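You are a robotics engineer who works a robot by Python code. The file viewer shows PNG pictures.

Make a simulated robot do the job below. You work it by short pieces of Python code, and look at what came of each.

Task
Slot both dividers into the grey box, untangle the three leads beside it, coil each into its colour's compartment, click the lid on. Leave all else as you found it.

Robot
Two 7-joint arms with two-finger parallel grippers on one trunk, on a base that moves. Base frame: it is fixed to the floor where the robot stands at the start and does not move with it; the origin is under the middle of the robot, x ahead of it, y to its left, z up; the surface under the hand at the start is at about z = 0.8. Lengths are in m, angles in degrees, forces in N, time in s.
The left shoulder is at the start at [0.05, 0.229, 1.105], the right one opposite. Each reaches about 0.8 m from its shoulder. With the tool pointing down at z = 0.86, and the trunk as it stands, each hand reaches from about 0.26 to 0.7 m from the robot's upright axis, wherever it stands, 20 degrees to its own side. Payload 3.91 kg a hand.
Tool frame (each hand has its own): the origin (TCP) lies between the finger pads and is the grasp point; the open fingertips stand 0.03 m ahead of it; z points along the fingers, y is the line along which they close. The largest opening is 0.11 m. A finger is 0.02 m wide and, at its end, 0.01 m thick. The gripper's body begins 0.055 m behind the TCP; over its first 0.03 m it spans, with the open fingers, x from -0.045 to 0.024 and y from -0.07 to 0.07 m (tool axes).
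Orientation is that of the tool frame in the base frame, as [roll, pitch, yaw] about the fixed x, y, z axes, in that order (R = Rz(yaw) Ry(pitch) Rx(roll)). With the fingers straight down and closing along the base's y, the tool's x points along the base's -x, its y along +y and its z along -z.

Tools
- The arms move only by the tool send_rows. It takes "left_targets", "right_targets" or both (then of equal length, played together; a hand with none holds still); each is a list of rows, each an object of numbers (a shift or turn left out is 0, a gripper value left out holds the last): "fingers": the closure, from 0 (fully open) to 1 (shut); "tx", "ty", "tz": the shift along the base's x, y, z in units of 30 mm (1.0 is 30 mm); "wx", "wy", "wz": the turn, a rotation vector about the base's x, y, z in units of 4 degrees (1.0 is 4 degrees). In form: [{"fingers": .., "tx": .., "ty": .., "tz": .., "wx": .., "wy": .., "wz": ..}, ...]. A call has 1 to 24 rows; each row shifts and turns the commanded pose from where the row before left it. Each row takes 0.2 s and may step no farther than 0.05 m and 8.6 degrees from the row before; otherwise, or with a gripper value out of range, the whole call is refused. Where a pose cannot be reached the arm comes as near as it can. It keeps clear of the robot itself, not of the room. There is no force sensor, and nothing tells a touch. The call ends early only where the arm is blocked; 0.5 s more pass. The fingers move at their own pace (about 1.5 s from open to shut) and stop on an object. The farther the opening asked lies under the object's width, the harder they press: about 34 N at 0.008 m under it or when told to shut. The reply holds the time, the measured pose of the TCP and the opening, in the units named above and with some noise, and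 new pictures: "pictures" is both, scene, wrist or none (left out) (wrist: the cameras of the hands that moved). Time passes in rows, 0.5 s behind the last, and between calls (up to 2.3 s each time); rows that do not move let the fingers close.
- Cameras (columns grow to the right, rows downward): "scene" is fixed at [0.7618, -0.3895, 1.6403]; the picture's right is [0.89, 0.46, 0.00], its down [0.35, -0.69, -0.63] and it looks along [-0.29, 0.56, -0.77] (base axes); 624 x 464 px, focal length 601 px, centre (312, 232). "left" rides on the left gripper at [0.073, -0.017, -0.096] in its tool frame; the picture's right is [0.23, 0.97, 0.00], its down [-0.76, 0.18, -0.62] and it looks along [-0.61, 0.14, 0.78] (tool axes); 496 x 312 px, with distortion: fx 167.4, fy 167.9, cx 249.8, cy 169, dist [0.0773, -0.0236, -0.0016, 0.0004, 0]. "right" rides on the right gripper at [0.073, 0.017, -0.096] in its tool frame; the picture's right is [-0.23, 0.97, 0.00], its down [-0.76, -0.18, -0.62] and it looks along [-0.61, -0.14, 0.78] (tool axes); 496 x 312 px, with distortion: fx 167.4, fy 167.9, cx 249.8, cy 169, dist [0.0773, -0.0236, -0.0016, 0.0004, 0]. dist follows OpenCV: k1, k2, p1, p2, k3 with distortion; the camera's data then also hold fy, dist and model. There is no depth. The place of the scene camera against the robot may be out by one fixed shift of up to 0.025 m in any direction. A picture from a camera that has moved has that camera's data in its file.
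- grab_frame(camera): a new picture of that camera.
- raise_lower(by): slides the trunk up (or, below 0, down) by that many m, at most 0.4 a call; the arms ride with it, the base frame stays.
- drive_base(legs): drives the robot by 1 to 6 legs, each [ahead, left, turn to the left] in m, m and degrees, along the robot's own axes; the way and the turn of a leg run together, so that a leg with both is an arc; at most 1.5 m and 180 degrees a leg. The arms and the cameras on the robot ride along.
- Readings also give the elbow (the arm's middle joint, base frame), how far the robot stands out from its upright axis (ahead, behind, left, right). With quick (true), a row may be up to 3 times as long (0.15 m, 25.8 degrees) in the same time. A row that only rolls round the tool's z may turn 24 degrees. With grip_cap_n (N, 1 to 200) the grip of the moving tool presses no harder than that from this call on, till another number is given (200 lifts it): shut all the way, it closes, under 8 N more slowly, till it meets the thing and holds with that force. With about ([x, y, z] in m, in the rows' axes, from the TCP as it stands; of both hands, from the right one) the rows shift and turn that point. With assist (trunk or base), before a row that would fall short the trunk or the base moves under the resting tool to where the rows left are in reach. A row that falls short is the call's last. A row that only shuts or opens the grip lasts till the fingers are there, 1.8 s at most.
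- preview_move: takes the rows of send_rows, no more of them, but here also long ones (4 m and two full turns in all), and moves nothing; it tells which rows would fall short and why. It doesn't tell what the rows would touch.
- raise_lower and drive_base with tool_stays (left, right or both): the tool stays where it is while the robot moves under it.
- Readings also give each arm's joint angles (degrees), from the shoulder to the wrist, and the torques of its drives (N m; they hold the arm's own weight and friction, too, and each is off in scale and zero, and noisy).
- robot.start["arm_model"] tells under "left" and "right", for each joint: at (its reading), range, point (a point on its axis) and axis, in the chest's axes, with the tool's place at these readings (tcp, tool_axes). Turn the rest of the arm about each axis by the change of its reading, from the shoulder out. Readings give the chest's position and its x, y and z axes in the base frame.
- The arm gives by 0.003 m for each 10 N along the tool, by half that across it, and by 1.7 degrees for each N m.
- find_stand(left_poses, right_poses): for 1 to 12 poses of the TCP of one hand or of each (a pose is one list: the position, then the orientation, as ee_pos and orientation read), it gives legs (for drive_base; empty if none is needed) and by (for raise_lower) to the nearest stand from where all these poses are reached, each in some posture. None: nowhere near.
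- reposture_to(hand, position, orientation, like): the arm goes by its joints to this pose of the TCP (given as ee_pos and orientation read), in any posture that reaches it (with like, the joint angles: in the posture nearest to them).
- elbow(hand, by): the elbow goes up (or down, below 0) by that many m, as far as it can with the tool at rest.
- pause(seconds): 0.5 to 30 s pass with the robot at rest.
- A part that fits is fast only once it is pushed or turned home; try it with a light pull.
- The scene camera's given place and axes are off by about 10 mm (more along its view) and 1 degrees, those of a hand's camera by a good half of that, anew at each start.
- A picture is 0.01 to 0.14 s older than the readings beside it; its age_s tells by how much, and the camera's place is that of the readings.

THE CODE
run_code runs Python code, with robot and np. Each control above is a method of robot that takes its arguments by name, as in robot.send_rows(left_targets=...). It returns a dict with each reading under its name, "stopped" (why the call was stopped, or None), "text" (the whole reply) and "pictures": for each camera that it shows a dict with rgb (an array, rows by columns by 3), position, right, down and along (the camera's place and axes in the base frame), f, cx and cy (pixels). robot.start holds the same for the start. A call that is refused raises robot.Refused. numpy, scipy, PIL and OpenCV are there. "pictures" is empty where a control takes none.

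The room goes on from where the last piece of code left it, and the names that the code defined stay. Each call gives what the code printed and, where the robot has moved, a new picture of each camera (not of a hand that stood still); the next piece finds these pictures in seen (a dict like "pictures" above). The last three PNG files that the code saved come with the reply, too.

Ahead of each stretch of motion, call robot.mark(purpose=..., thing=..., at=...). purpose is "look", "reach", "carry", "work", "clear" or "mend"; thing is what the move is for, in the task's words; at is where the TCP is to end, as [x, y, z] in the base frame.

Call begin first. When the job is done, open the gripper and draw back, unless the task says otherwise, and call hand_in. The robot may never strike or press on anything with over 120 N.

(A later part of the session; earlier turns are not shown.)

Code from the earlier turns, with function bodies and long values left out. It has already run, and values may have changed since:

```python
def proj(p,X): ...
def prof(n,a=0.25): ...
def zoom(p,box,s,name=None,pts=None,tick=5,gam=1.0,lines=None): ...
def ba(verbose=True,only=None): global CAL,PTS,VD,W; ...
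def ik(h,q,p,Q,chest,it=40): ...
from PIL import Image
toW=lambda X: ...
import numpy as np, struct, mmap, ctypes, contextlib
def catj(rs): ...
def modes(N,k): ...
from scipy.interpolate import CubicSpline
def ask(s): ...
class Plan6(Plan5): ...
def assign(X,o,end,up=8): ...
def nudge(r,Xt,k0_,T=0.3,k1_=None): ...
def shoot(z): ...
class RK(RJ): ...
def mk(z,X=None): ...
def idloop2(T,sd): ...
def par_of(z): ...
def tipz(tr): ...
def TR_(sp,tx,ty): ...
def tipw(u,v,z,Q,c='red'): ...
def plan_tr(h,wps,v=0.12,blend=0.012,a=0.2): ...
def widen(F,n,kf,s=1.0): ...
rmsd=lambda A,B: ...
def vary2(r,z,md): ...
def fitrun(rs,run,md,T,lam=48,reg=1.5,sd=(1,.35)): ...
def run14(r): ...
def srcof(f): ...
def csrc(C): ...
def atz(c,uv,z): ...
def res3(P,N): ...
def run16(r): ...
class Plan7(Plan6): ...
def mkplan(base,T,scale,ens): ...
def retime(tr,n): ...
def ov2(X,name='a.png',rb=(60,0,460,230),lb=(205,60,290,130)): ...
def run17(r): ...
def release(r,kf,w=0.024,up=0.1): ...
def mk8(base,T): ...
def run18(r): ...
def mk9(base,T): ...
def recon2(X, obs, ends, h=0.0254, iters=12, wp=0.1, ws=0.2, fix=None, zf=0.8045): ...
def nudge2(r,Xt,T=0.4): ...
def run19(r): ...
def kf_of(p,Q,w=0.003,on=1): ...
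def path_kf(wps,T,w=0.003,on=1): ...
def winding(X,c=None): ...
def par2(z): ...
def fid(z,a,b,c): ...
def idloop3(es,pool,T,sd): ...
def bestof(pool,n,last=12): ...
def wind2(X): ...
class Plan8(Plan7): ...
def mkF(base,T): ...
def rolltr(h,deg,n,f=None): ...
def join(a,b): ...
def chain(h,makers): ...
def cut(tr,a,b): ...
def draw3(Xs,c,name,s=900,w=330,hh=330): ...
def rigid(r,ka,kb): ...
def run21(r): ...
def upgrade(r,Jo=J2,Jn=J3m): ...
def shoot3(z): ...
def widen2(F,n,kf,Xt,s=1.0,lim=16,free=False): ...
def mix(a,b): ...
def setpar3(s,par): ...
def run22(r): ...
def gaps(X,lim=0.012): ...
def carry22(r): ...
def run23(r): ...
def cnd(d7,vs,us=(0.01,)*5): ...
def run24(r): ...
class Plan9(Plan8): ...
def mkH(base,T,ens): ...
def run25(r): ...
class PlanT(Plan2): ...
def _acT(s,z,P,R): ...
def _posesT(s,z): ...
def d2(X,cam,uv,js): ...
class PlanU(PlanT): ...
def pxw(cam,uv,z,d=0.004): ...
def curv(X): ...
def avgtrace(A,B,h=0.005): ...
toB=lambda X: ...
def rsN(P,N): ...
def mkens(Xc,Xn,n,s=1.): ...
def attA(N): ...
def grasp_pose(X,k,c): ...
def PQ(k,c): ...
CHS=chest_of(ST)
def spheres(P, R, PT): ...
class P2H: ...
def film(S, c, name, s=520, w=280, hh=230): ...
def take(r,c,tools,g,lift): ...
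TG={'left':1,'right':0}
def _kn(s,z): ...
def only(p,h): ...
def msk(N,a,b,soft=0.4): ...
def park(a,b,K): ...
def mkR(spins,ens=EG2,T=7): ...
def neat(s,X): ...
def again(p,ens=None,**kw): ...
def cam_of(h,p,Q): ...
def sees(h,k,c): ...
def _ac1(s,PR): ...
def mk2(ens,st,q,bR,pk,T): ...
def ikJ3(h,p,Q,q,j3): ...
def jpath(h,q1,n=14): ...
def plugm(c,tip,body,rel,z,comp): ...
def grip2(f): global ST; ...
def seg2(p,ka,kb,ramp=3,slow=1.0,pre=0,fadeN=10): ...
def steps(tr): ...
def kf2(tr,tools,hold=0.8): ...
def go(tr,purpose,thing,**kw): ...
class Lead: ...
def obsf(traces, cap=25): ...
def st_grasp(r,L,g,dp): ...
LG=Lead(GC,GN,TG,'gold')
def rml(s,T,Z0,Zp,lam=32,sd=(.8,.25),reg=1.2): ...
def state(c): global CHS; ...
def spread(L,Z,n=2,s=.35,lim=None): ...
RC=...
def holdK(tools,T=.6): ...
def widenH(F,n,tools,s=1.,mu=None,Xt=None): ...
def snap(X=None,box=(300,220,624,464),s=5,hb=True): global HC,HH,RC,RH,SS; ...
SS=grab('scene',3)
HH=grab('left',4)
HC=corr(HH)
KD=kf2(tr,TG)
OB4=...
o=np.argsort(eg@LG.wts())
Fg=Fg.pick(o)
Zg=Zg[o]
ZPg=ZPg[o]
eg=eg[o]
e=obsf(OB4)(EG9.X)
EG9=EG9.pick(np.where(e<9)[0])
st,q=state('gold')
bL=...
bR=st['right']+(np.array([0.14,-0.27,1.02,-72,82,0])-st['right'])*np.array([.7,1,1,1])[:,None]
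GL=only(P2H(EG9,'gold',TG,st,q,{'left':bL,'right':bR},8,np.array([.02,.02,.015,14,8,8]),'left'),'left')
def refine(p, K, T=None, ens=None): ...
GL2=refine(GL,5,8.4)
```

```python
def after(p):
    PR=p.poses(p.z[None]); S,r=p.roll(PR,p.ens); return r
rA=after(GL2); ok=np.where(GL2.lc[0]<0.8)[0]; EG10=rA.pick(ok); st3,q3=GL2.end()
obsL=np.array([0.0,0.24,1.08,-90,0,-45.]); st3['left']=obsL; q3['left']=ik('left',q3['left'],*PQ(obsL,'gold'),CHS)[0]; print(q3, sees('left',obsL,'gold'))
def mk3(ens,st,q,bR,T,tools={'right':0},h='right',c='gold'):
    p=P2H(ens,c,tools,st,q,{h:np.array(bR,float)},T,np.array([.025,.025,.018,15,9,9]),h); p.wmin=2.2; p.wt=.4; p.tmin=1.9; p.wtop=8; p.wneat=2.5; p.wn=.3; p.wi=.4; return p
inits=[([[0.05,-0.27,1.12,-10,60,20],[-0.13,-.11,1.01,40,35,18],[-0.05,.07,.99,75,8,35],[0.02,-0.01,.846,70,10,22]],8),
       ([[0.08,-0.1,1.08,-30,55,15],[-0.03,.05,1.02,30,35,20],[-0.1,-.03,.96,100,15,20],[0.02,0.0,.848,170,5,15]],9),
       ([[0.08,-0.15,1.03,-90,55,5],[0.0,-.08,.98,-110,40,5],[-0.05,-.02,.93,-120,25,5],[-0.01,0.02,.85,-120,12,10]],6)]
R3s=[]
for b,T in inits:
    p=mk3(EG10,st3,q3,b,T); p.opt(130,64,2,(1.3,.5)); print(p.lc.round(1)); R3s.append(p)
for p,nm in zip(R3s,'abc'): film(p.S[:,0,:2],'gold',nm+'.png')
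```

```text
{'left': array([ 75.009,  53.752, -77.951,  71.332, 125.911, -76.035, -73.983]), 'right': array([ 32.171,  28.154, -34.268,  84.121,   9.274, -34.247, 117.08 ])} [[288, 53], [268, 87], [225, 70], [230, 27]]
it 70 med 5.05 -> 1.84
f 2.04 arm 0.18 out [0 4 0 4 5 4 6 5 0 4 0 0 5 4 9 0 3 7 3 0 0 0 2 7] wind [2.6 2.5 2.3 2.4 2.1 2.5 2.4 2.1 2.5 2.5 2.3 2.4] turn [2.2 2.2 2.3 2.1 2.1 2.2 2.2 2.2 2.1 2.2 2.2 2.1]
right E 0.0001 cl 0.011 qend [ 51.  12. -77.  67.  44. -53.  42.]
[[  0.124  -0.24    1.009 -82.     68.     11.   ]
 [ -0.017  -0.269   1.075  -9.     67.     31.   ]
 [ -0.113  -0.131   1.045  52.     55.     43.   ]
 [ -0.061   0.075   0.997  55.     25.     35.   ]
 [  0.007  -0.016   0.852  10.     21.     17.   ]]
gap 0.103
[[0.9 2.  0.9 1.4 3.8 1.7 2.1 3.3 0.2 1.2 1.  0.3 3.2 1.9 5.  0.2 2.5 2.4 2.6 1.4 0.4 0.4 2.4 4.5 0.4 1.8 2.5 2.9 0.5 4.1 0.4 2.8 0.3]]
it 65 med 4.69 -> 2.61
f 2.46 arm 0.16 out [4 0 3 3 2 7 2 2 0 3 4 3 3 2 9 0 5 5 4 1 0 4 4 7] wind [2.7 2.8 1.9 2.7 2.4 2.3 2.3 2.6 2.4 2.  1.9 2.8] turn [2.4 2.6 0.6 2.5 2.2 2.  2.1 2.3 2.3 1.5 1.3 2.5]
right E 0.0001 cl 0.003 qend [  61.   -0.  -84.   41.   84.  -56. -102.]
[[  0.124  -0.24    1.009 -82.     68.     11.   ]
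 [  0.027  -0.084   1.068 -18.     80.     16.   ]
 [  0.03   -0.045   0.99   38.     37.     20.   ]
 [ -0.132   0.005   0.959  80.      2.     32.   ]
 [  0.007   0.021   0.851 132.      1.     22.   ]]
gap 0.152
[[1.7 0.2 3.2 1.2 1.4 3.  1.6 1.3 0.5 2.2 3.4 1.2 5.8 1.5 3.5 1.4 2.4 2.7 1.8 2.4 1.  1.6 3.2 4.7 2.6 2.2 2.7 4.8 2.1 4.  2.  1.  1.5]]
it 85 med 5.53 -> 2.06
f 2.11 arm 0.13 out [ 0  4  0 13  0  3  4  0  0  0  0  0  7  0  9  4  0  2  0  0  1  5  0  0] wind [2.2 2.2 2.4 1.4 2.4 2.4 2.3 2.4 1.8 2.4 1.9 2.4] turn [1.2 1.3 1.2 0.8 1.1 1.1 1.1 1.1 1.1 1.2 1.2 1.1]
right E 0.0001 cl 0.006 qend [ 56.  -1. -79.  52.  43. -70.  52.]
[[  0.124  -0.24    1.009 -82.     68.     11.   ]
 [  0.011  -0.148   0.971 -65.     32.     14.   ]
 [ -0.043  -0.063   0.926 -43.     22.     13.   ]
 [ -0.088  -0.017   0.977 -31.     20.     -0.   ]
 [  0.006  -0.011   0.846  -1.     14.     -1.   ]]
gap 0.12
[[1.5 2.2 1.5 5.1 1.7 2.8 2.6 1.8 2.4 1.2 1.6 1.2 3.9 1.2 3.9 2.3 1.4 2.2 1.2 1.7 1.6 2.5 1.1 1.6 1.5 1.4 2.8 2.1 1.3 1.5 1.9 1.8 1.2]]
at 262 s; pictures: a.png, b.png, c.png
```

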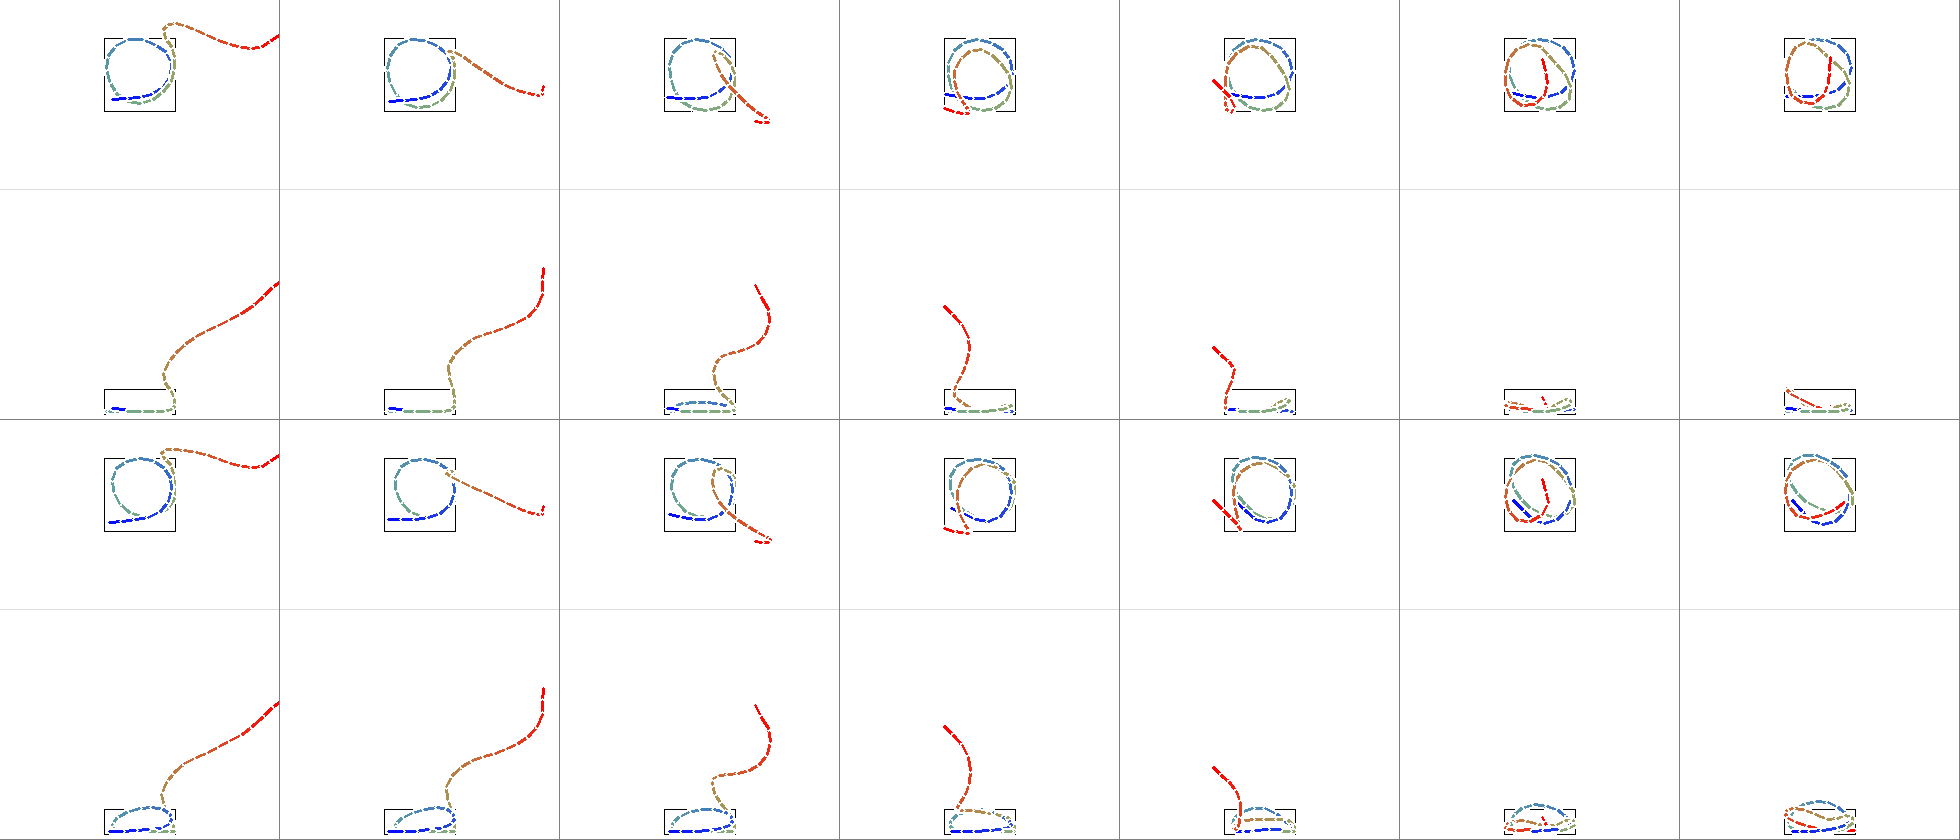

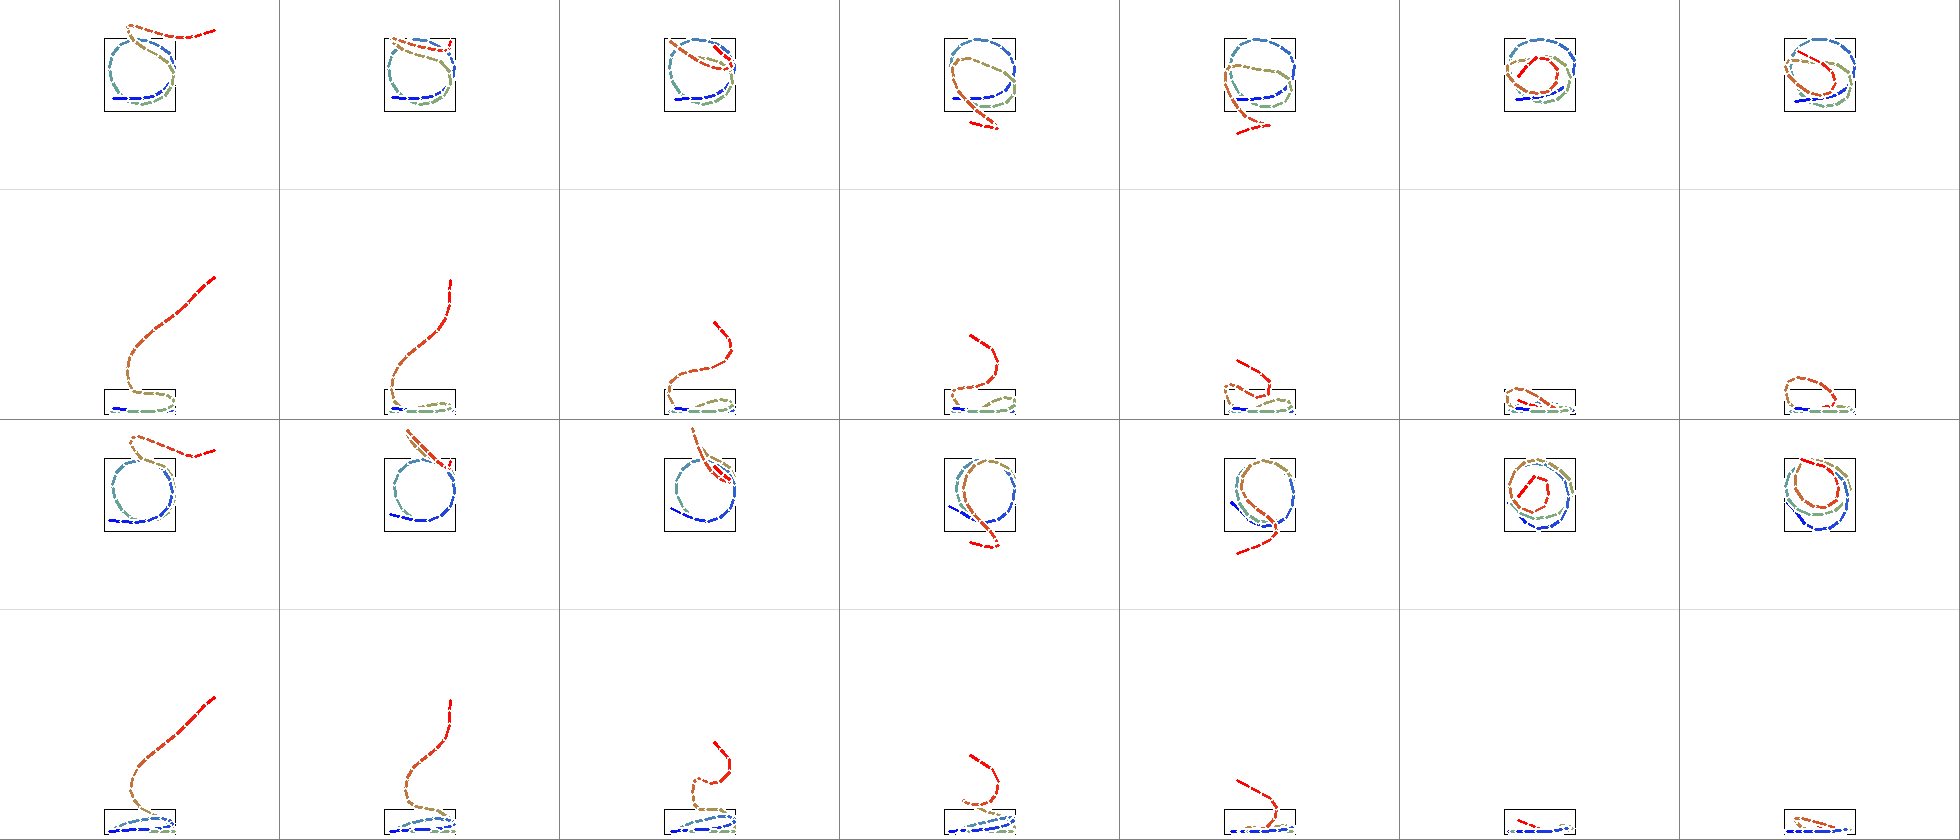

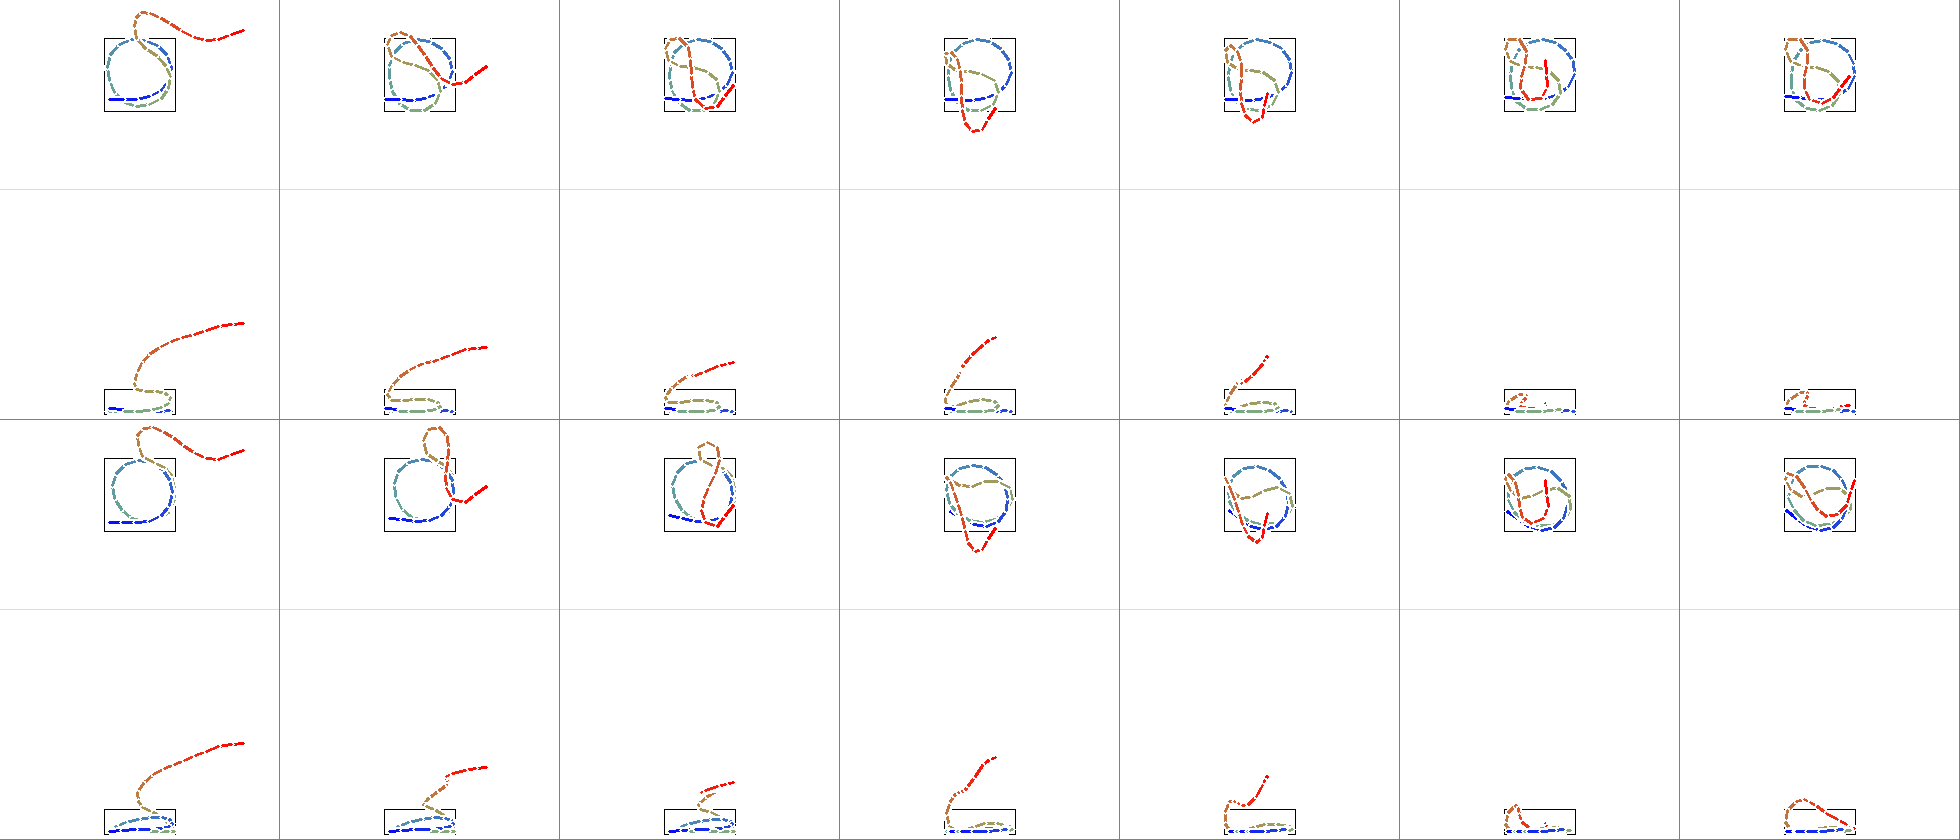

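```python
GL3=again(GL2); GL3.base['right']=np.array([[0.108,-0.217,1.024,-58,81,-4],[0.128,-0.252,1.02,-65,82,-5],[0.145,-0.25,1.01,-72,76,-2],[0.15,-0.253,1.014,-74,64,6],[0.133,-0.244,1.012,-79,66,10]])
GL3.show(); print(GL3.lc.round(1))
uu=prof(GL3.n,min(.25,0.6/GL3.T)); kb=int(np.searchsorted(uu,0.76)); print(kb,GL3.n)
if GL3.f<1.3:
    tr=seg2(GL3,0,kb); KE=kf2(tr,TG); EG11=EG9.pick(range(len(EG9.S))); EG11.run(*KE)
    if go(tr,'work','gold lead (coil the USB end)'): snap(EG11.X)
```

```text
f 1.20 arm 0.25 out [6 0 0 0 4 0 0 0 0 0 0 0 0 1 0 0 0 0 0 0 0 0 0 5] wind [0.7 1.4 1.4 1.4 1.4 1.4 1.4 1.5 1.4 1.4 1.4 1.4] turn [0.2 1.2 1.2 1.2 1.2 1.1 1.2 1.3 1.2 1.2 1.2 1.1]
left E 0.0002 cl 0.003 qend [  66.   -2.  -96.   31.   96.  -72. -149.]
[[   0.061    0.11     0.985   55.      70.     -24.   ]
 [   0.045    0.049    0.931    3.      57.     -20.   ]
 [   0.071   -0.019    0.98   -46.      34.     -22.   ]
 [  -0.028   -0.067    0.969  -99.      15.     -23.   ]
 [  -0.128   -0.109    0.967 -145.     -24.     -24.   ]
 [  -0.004    0.001    0.852 -186.     -11.      -9.   ]]
right E 0.0041 cl 0.029 qend [ 35.  29. -36.  82.  12. -35. 114.]
[[  0.126  -0.126   1.026 -84.     90.      1.   ]
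 [  0.108  -0.217   1.024 -58.     81.     -4.   ]
 [  0.128  -0.252   1.02  -65.     82.     -5.   ]
 [  0.145  -0.25    1.01  -72.     76.     -2.   ]
 [  0.15   -0.253   1.014 -74.     64.      6.   ]
 [  0.133  -0.244   1.012 -79.     66.     10.   ]]
gap 0.02
[[5.7 0.2 0.2 0.2 3.2 0.3 0.3 0.3 1.1 0.1 0.2 0.3 0.1 1.6 0.2 0.2 0.1 0.2 0.1 0.7 2.3 0.7 0.5 3.4 0.1 0.1 6.4 0.1 0.2 0.3 0.2 3.3 0.  0.1 0.2 1.5 0.  1.  2.5 0.3]]
125 168
33 rows: every row is in reach
{'left': (np.float64(0.02), np.float64(7.4), 33), 'right': (np.float64(0.013), np.float64(4.8), 33)}
t 269.8 stopped None
left [0.5921, -0.1367, 0.9739] [177.4, 31.5, 42.1] open 0.0149 err mm [-0.1  0.2  0.4] deg [-0.2  0.2 -0. ]
   J [78.2, 9.2, -100.3, 76.4, 111.6, -61.1, -73.3] T [14.33, -0.4, 6.3, 0.92, 0.3, 0.22, 0.06] elb [0.5712, 0.2125, 1.2153]
right [0.8502, -0.3082, 1.0143] [115.3, 16.8, 95.6] open 0.0082 err mm [ 0.1 -1.   1.2] deg [-0.  -0.2 -0.2]
   J [46.3, 33.2, -53.1, 77.7, 7.2, -37.0, 124.2] T [11.67, 1.99, 7.58, 3.71, -0.88, 0.88, 0.1] elb [0.3997, -0.4204, 1.1017]
at 270 s; pictures: scene, right, left, a.png, b.png, c.png
```

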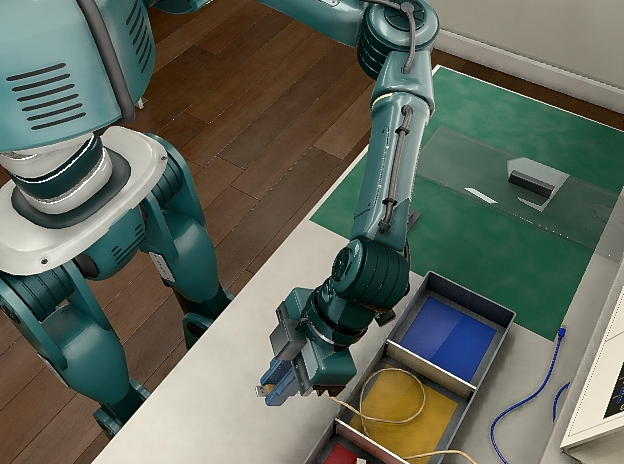

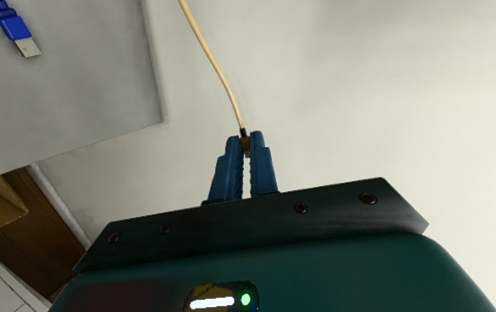

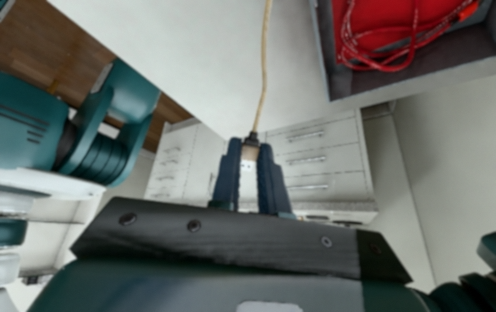

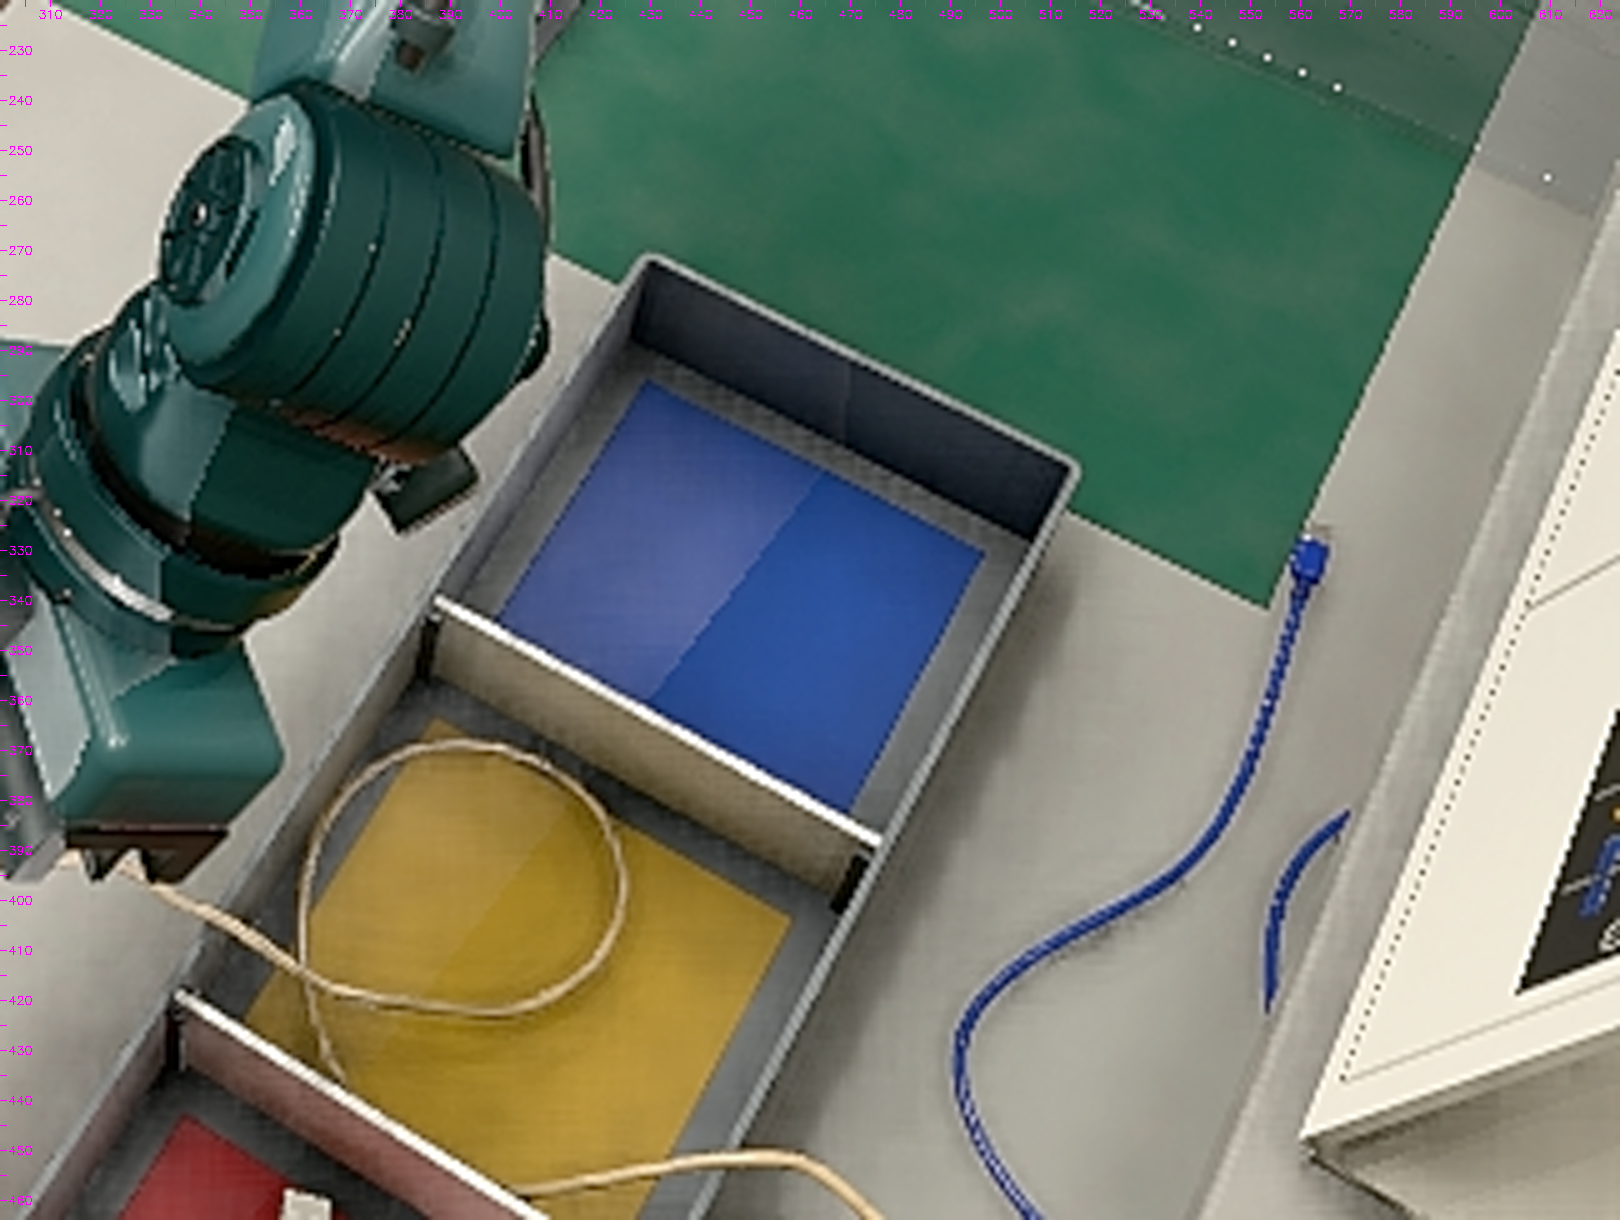

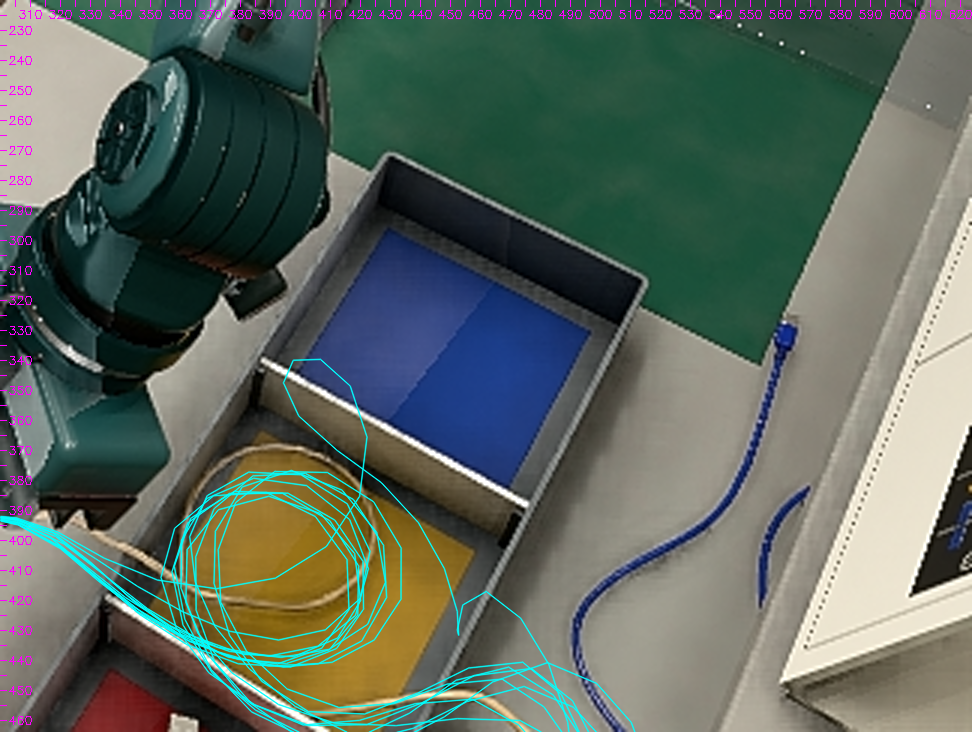

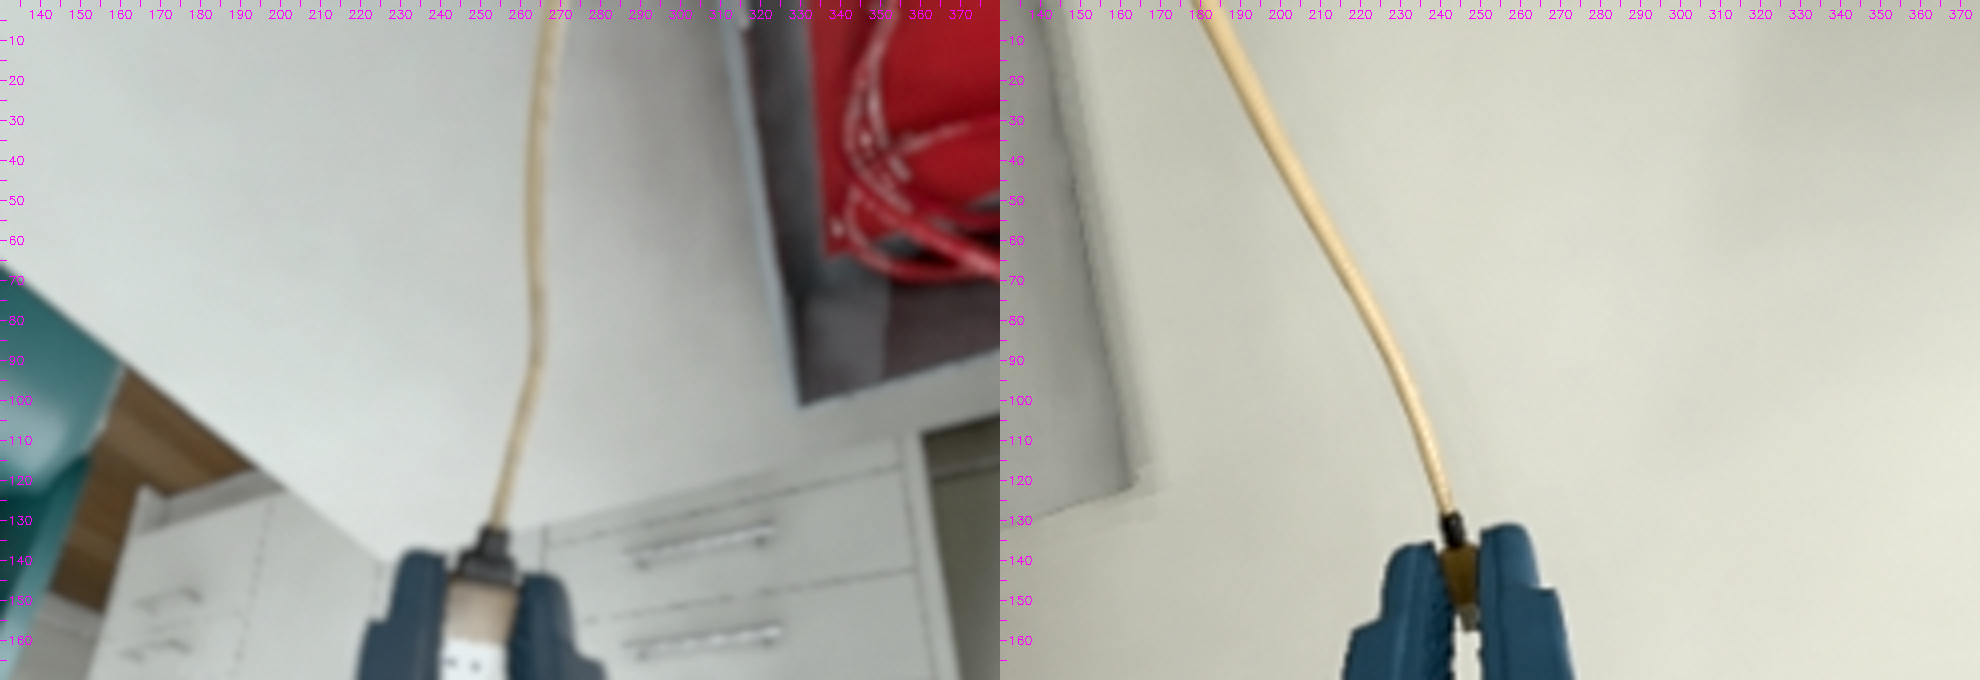

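```python
s5a=[(328,395),(338,400),(349,406),(360,414),(372,419),(386,421.5),(400,422.5),(412,418),(421,410),(424.8,398),(423,386),(416,377),(406,371.5),(393,369),(381,370.5),(371,376),(364,386),(361,398),(360.5,410),(363,422),(368,436)]
s5b=[(405,458),(418,456),(432,453),(446,451.5),(458,451.5),(467,456),(474,463)]
OB5=[(W['S'],s5a[:9],(24,35),1),(W['S'],s5a[9:],(14,29),1),(W['S'],s5b,(7,17),1),(HC,[(259,108),(264,88),(263.5,65),(263.5,42),(266,18),(268,1)],(30,36),.7),(RC,[(236,108),(228,88),(217,67),(204,45),(192,22),(181,1)],(0,8),.7)]
MD=modes(37,14)*0.04
def fitwin(F,Ks,OBs,T,lam=32,reg=1.5,sd=(1,.35),tools=None,md=None):
    def run(r):
        sc=[]
        for K,ob in zip(Ks,OBs):
            if callable(K): K(r)
            else: r.run(*K)
            if ob is not None: sc.append(obsf(ob)(r.X))
        return np.array(sc).T,np.ones(len(sc))
    return fitrun(F,run,MD if md is None else md,T,lam,reg,sd)
e=obsf(OB5)(EG11.X); o=np.argsort(e)[:8]; print(e[o].round(1),o)
F5,z5=fitwin(EG9.pick(o),[holdK0 if False else KE],[OB5],150)
Image.fromarray(zoom(SS,(300,320,520,464),6,lines=[proj(W['S'],toW(x)) for x in F5.X[:8]])).save('b.png'); draw3(F5.X[:6],'gold','c.png',s=800,w=330,hh=290)
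```

```text
[6.2 6.4 6.5 6.5 6.6 6.8 6.9 7. ] [19 27 11 10 25 37 29 30]
iterations 59
3.7 [2.] [0.951 0.007 1.097 0.002 0.411 1.191 1.012] -0.3
4.3 [3.] [1.281 0.004 1.323 0.006 0.466 1.257 0.546] 0.2
4.3 [3.] [0.969 0.005 1.188 0.024 0.444 1.491 0.681] -0.5
4.1 [3.] [1.13  0.003 1.111 0.009 0.569 1.598 0.991] -0.1
4.5 [3.] [1.314 0.003 1.242 0.009 0.261 0.583 1.16 ] 0.1
4.4 [3.] [1.096 0.005 0.722 0.003 0.342 0.855 1.041] -0.2
4.6 [3.] [0.676 0.004 0.786 0.047 0.618 1.093 1.138] 0.6
5.3 [3.] [0.812 0.005 0.764 0.001 0.474 1.06  0.799] -0.4
at 270 s; pictures: b.png, c.png
```

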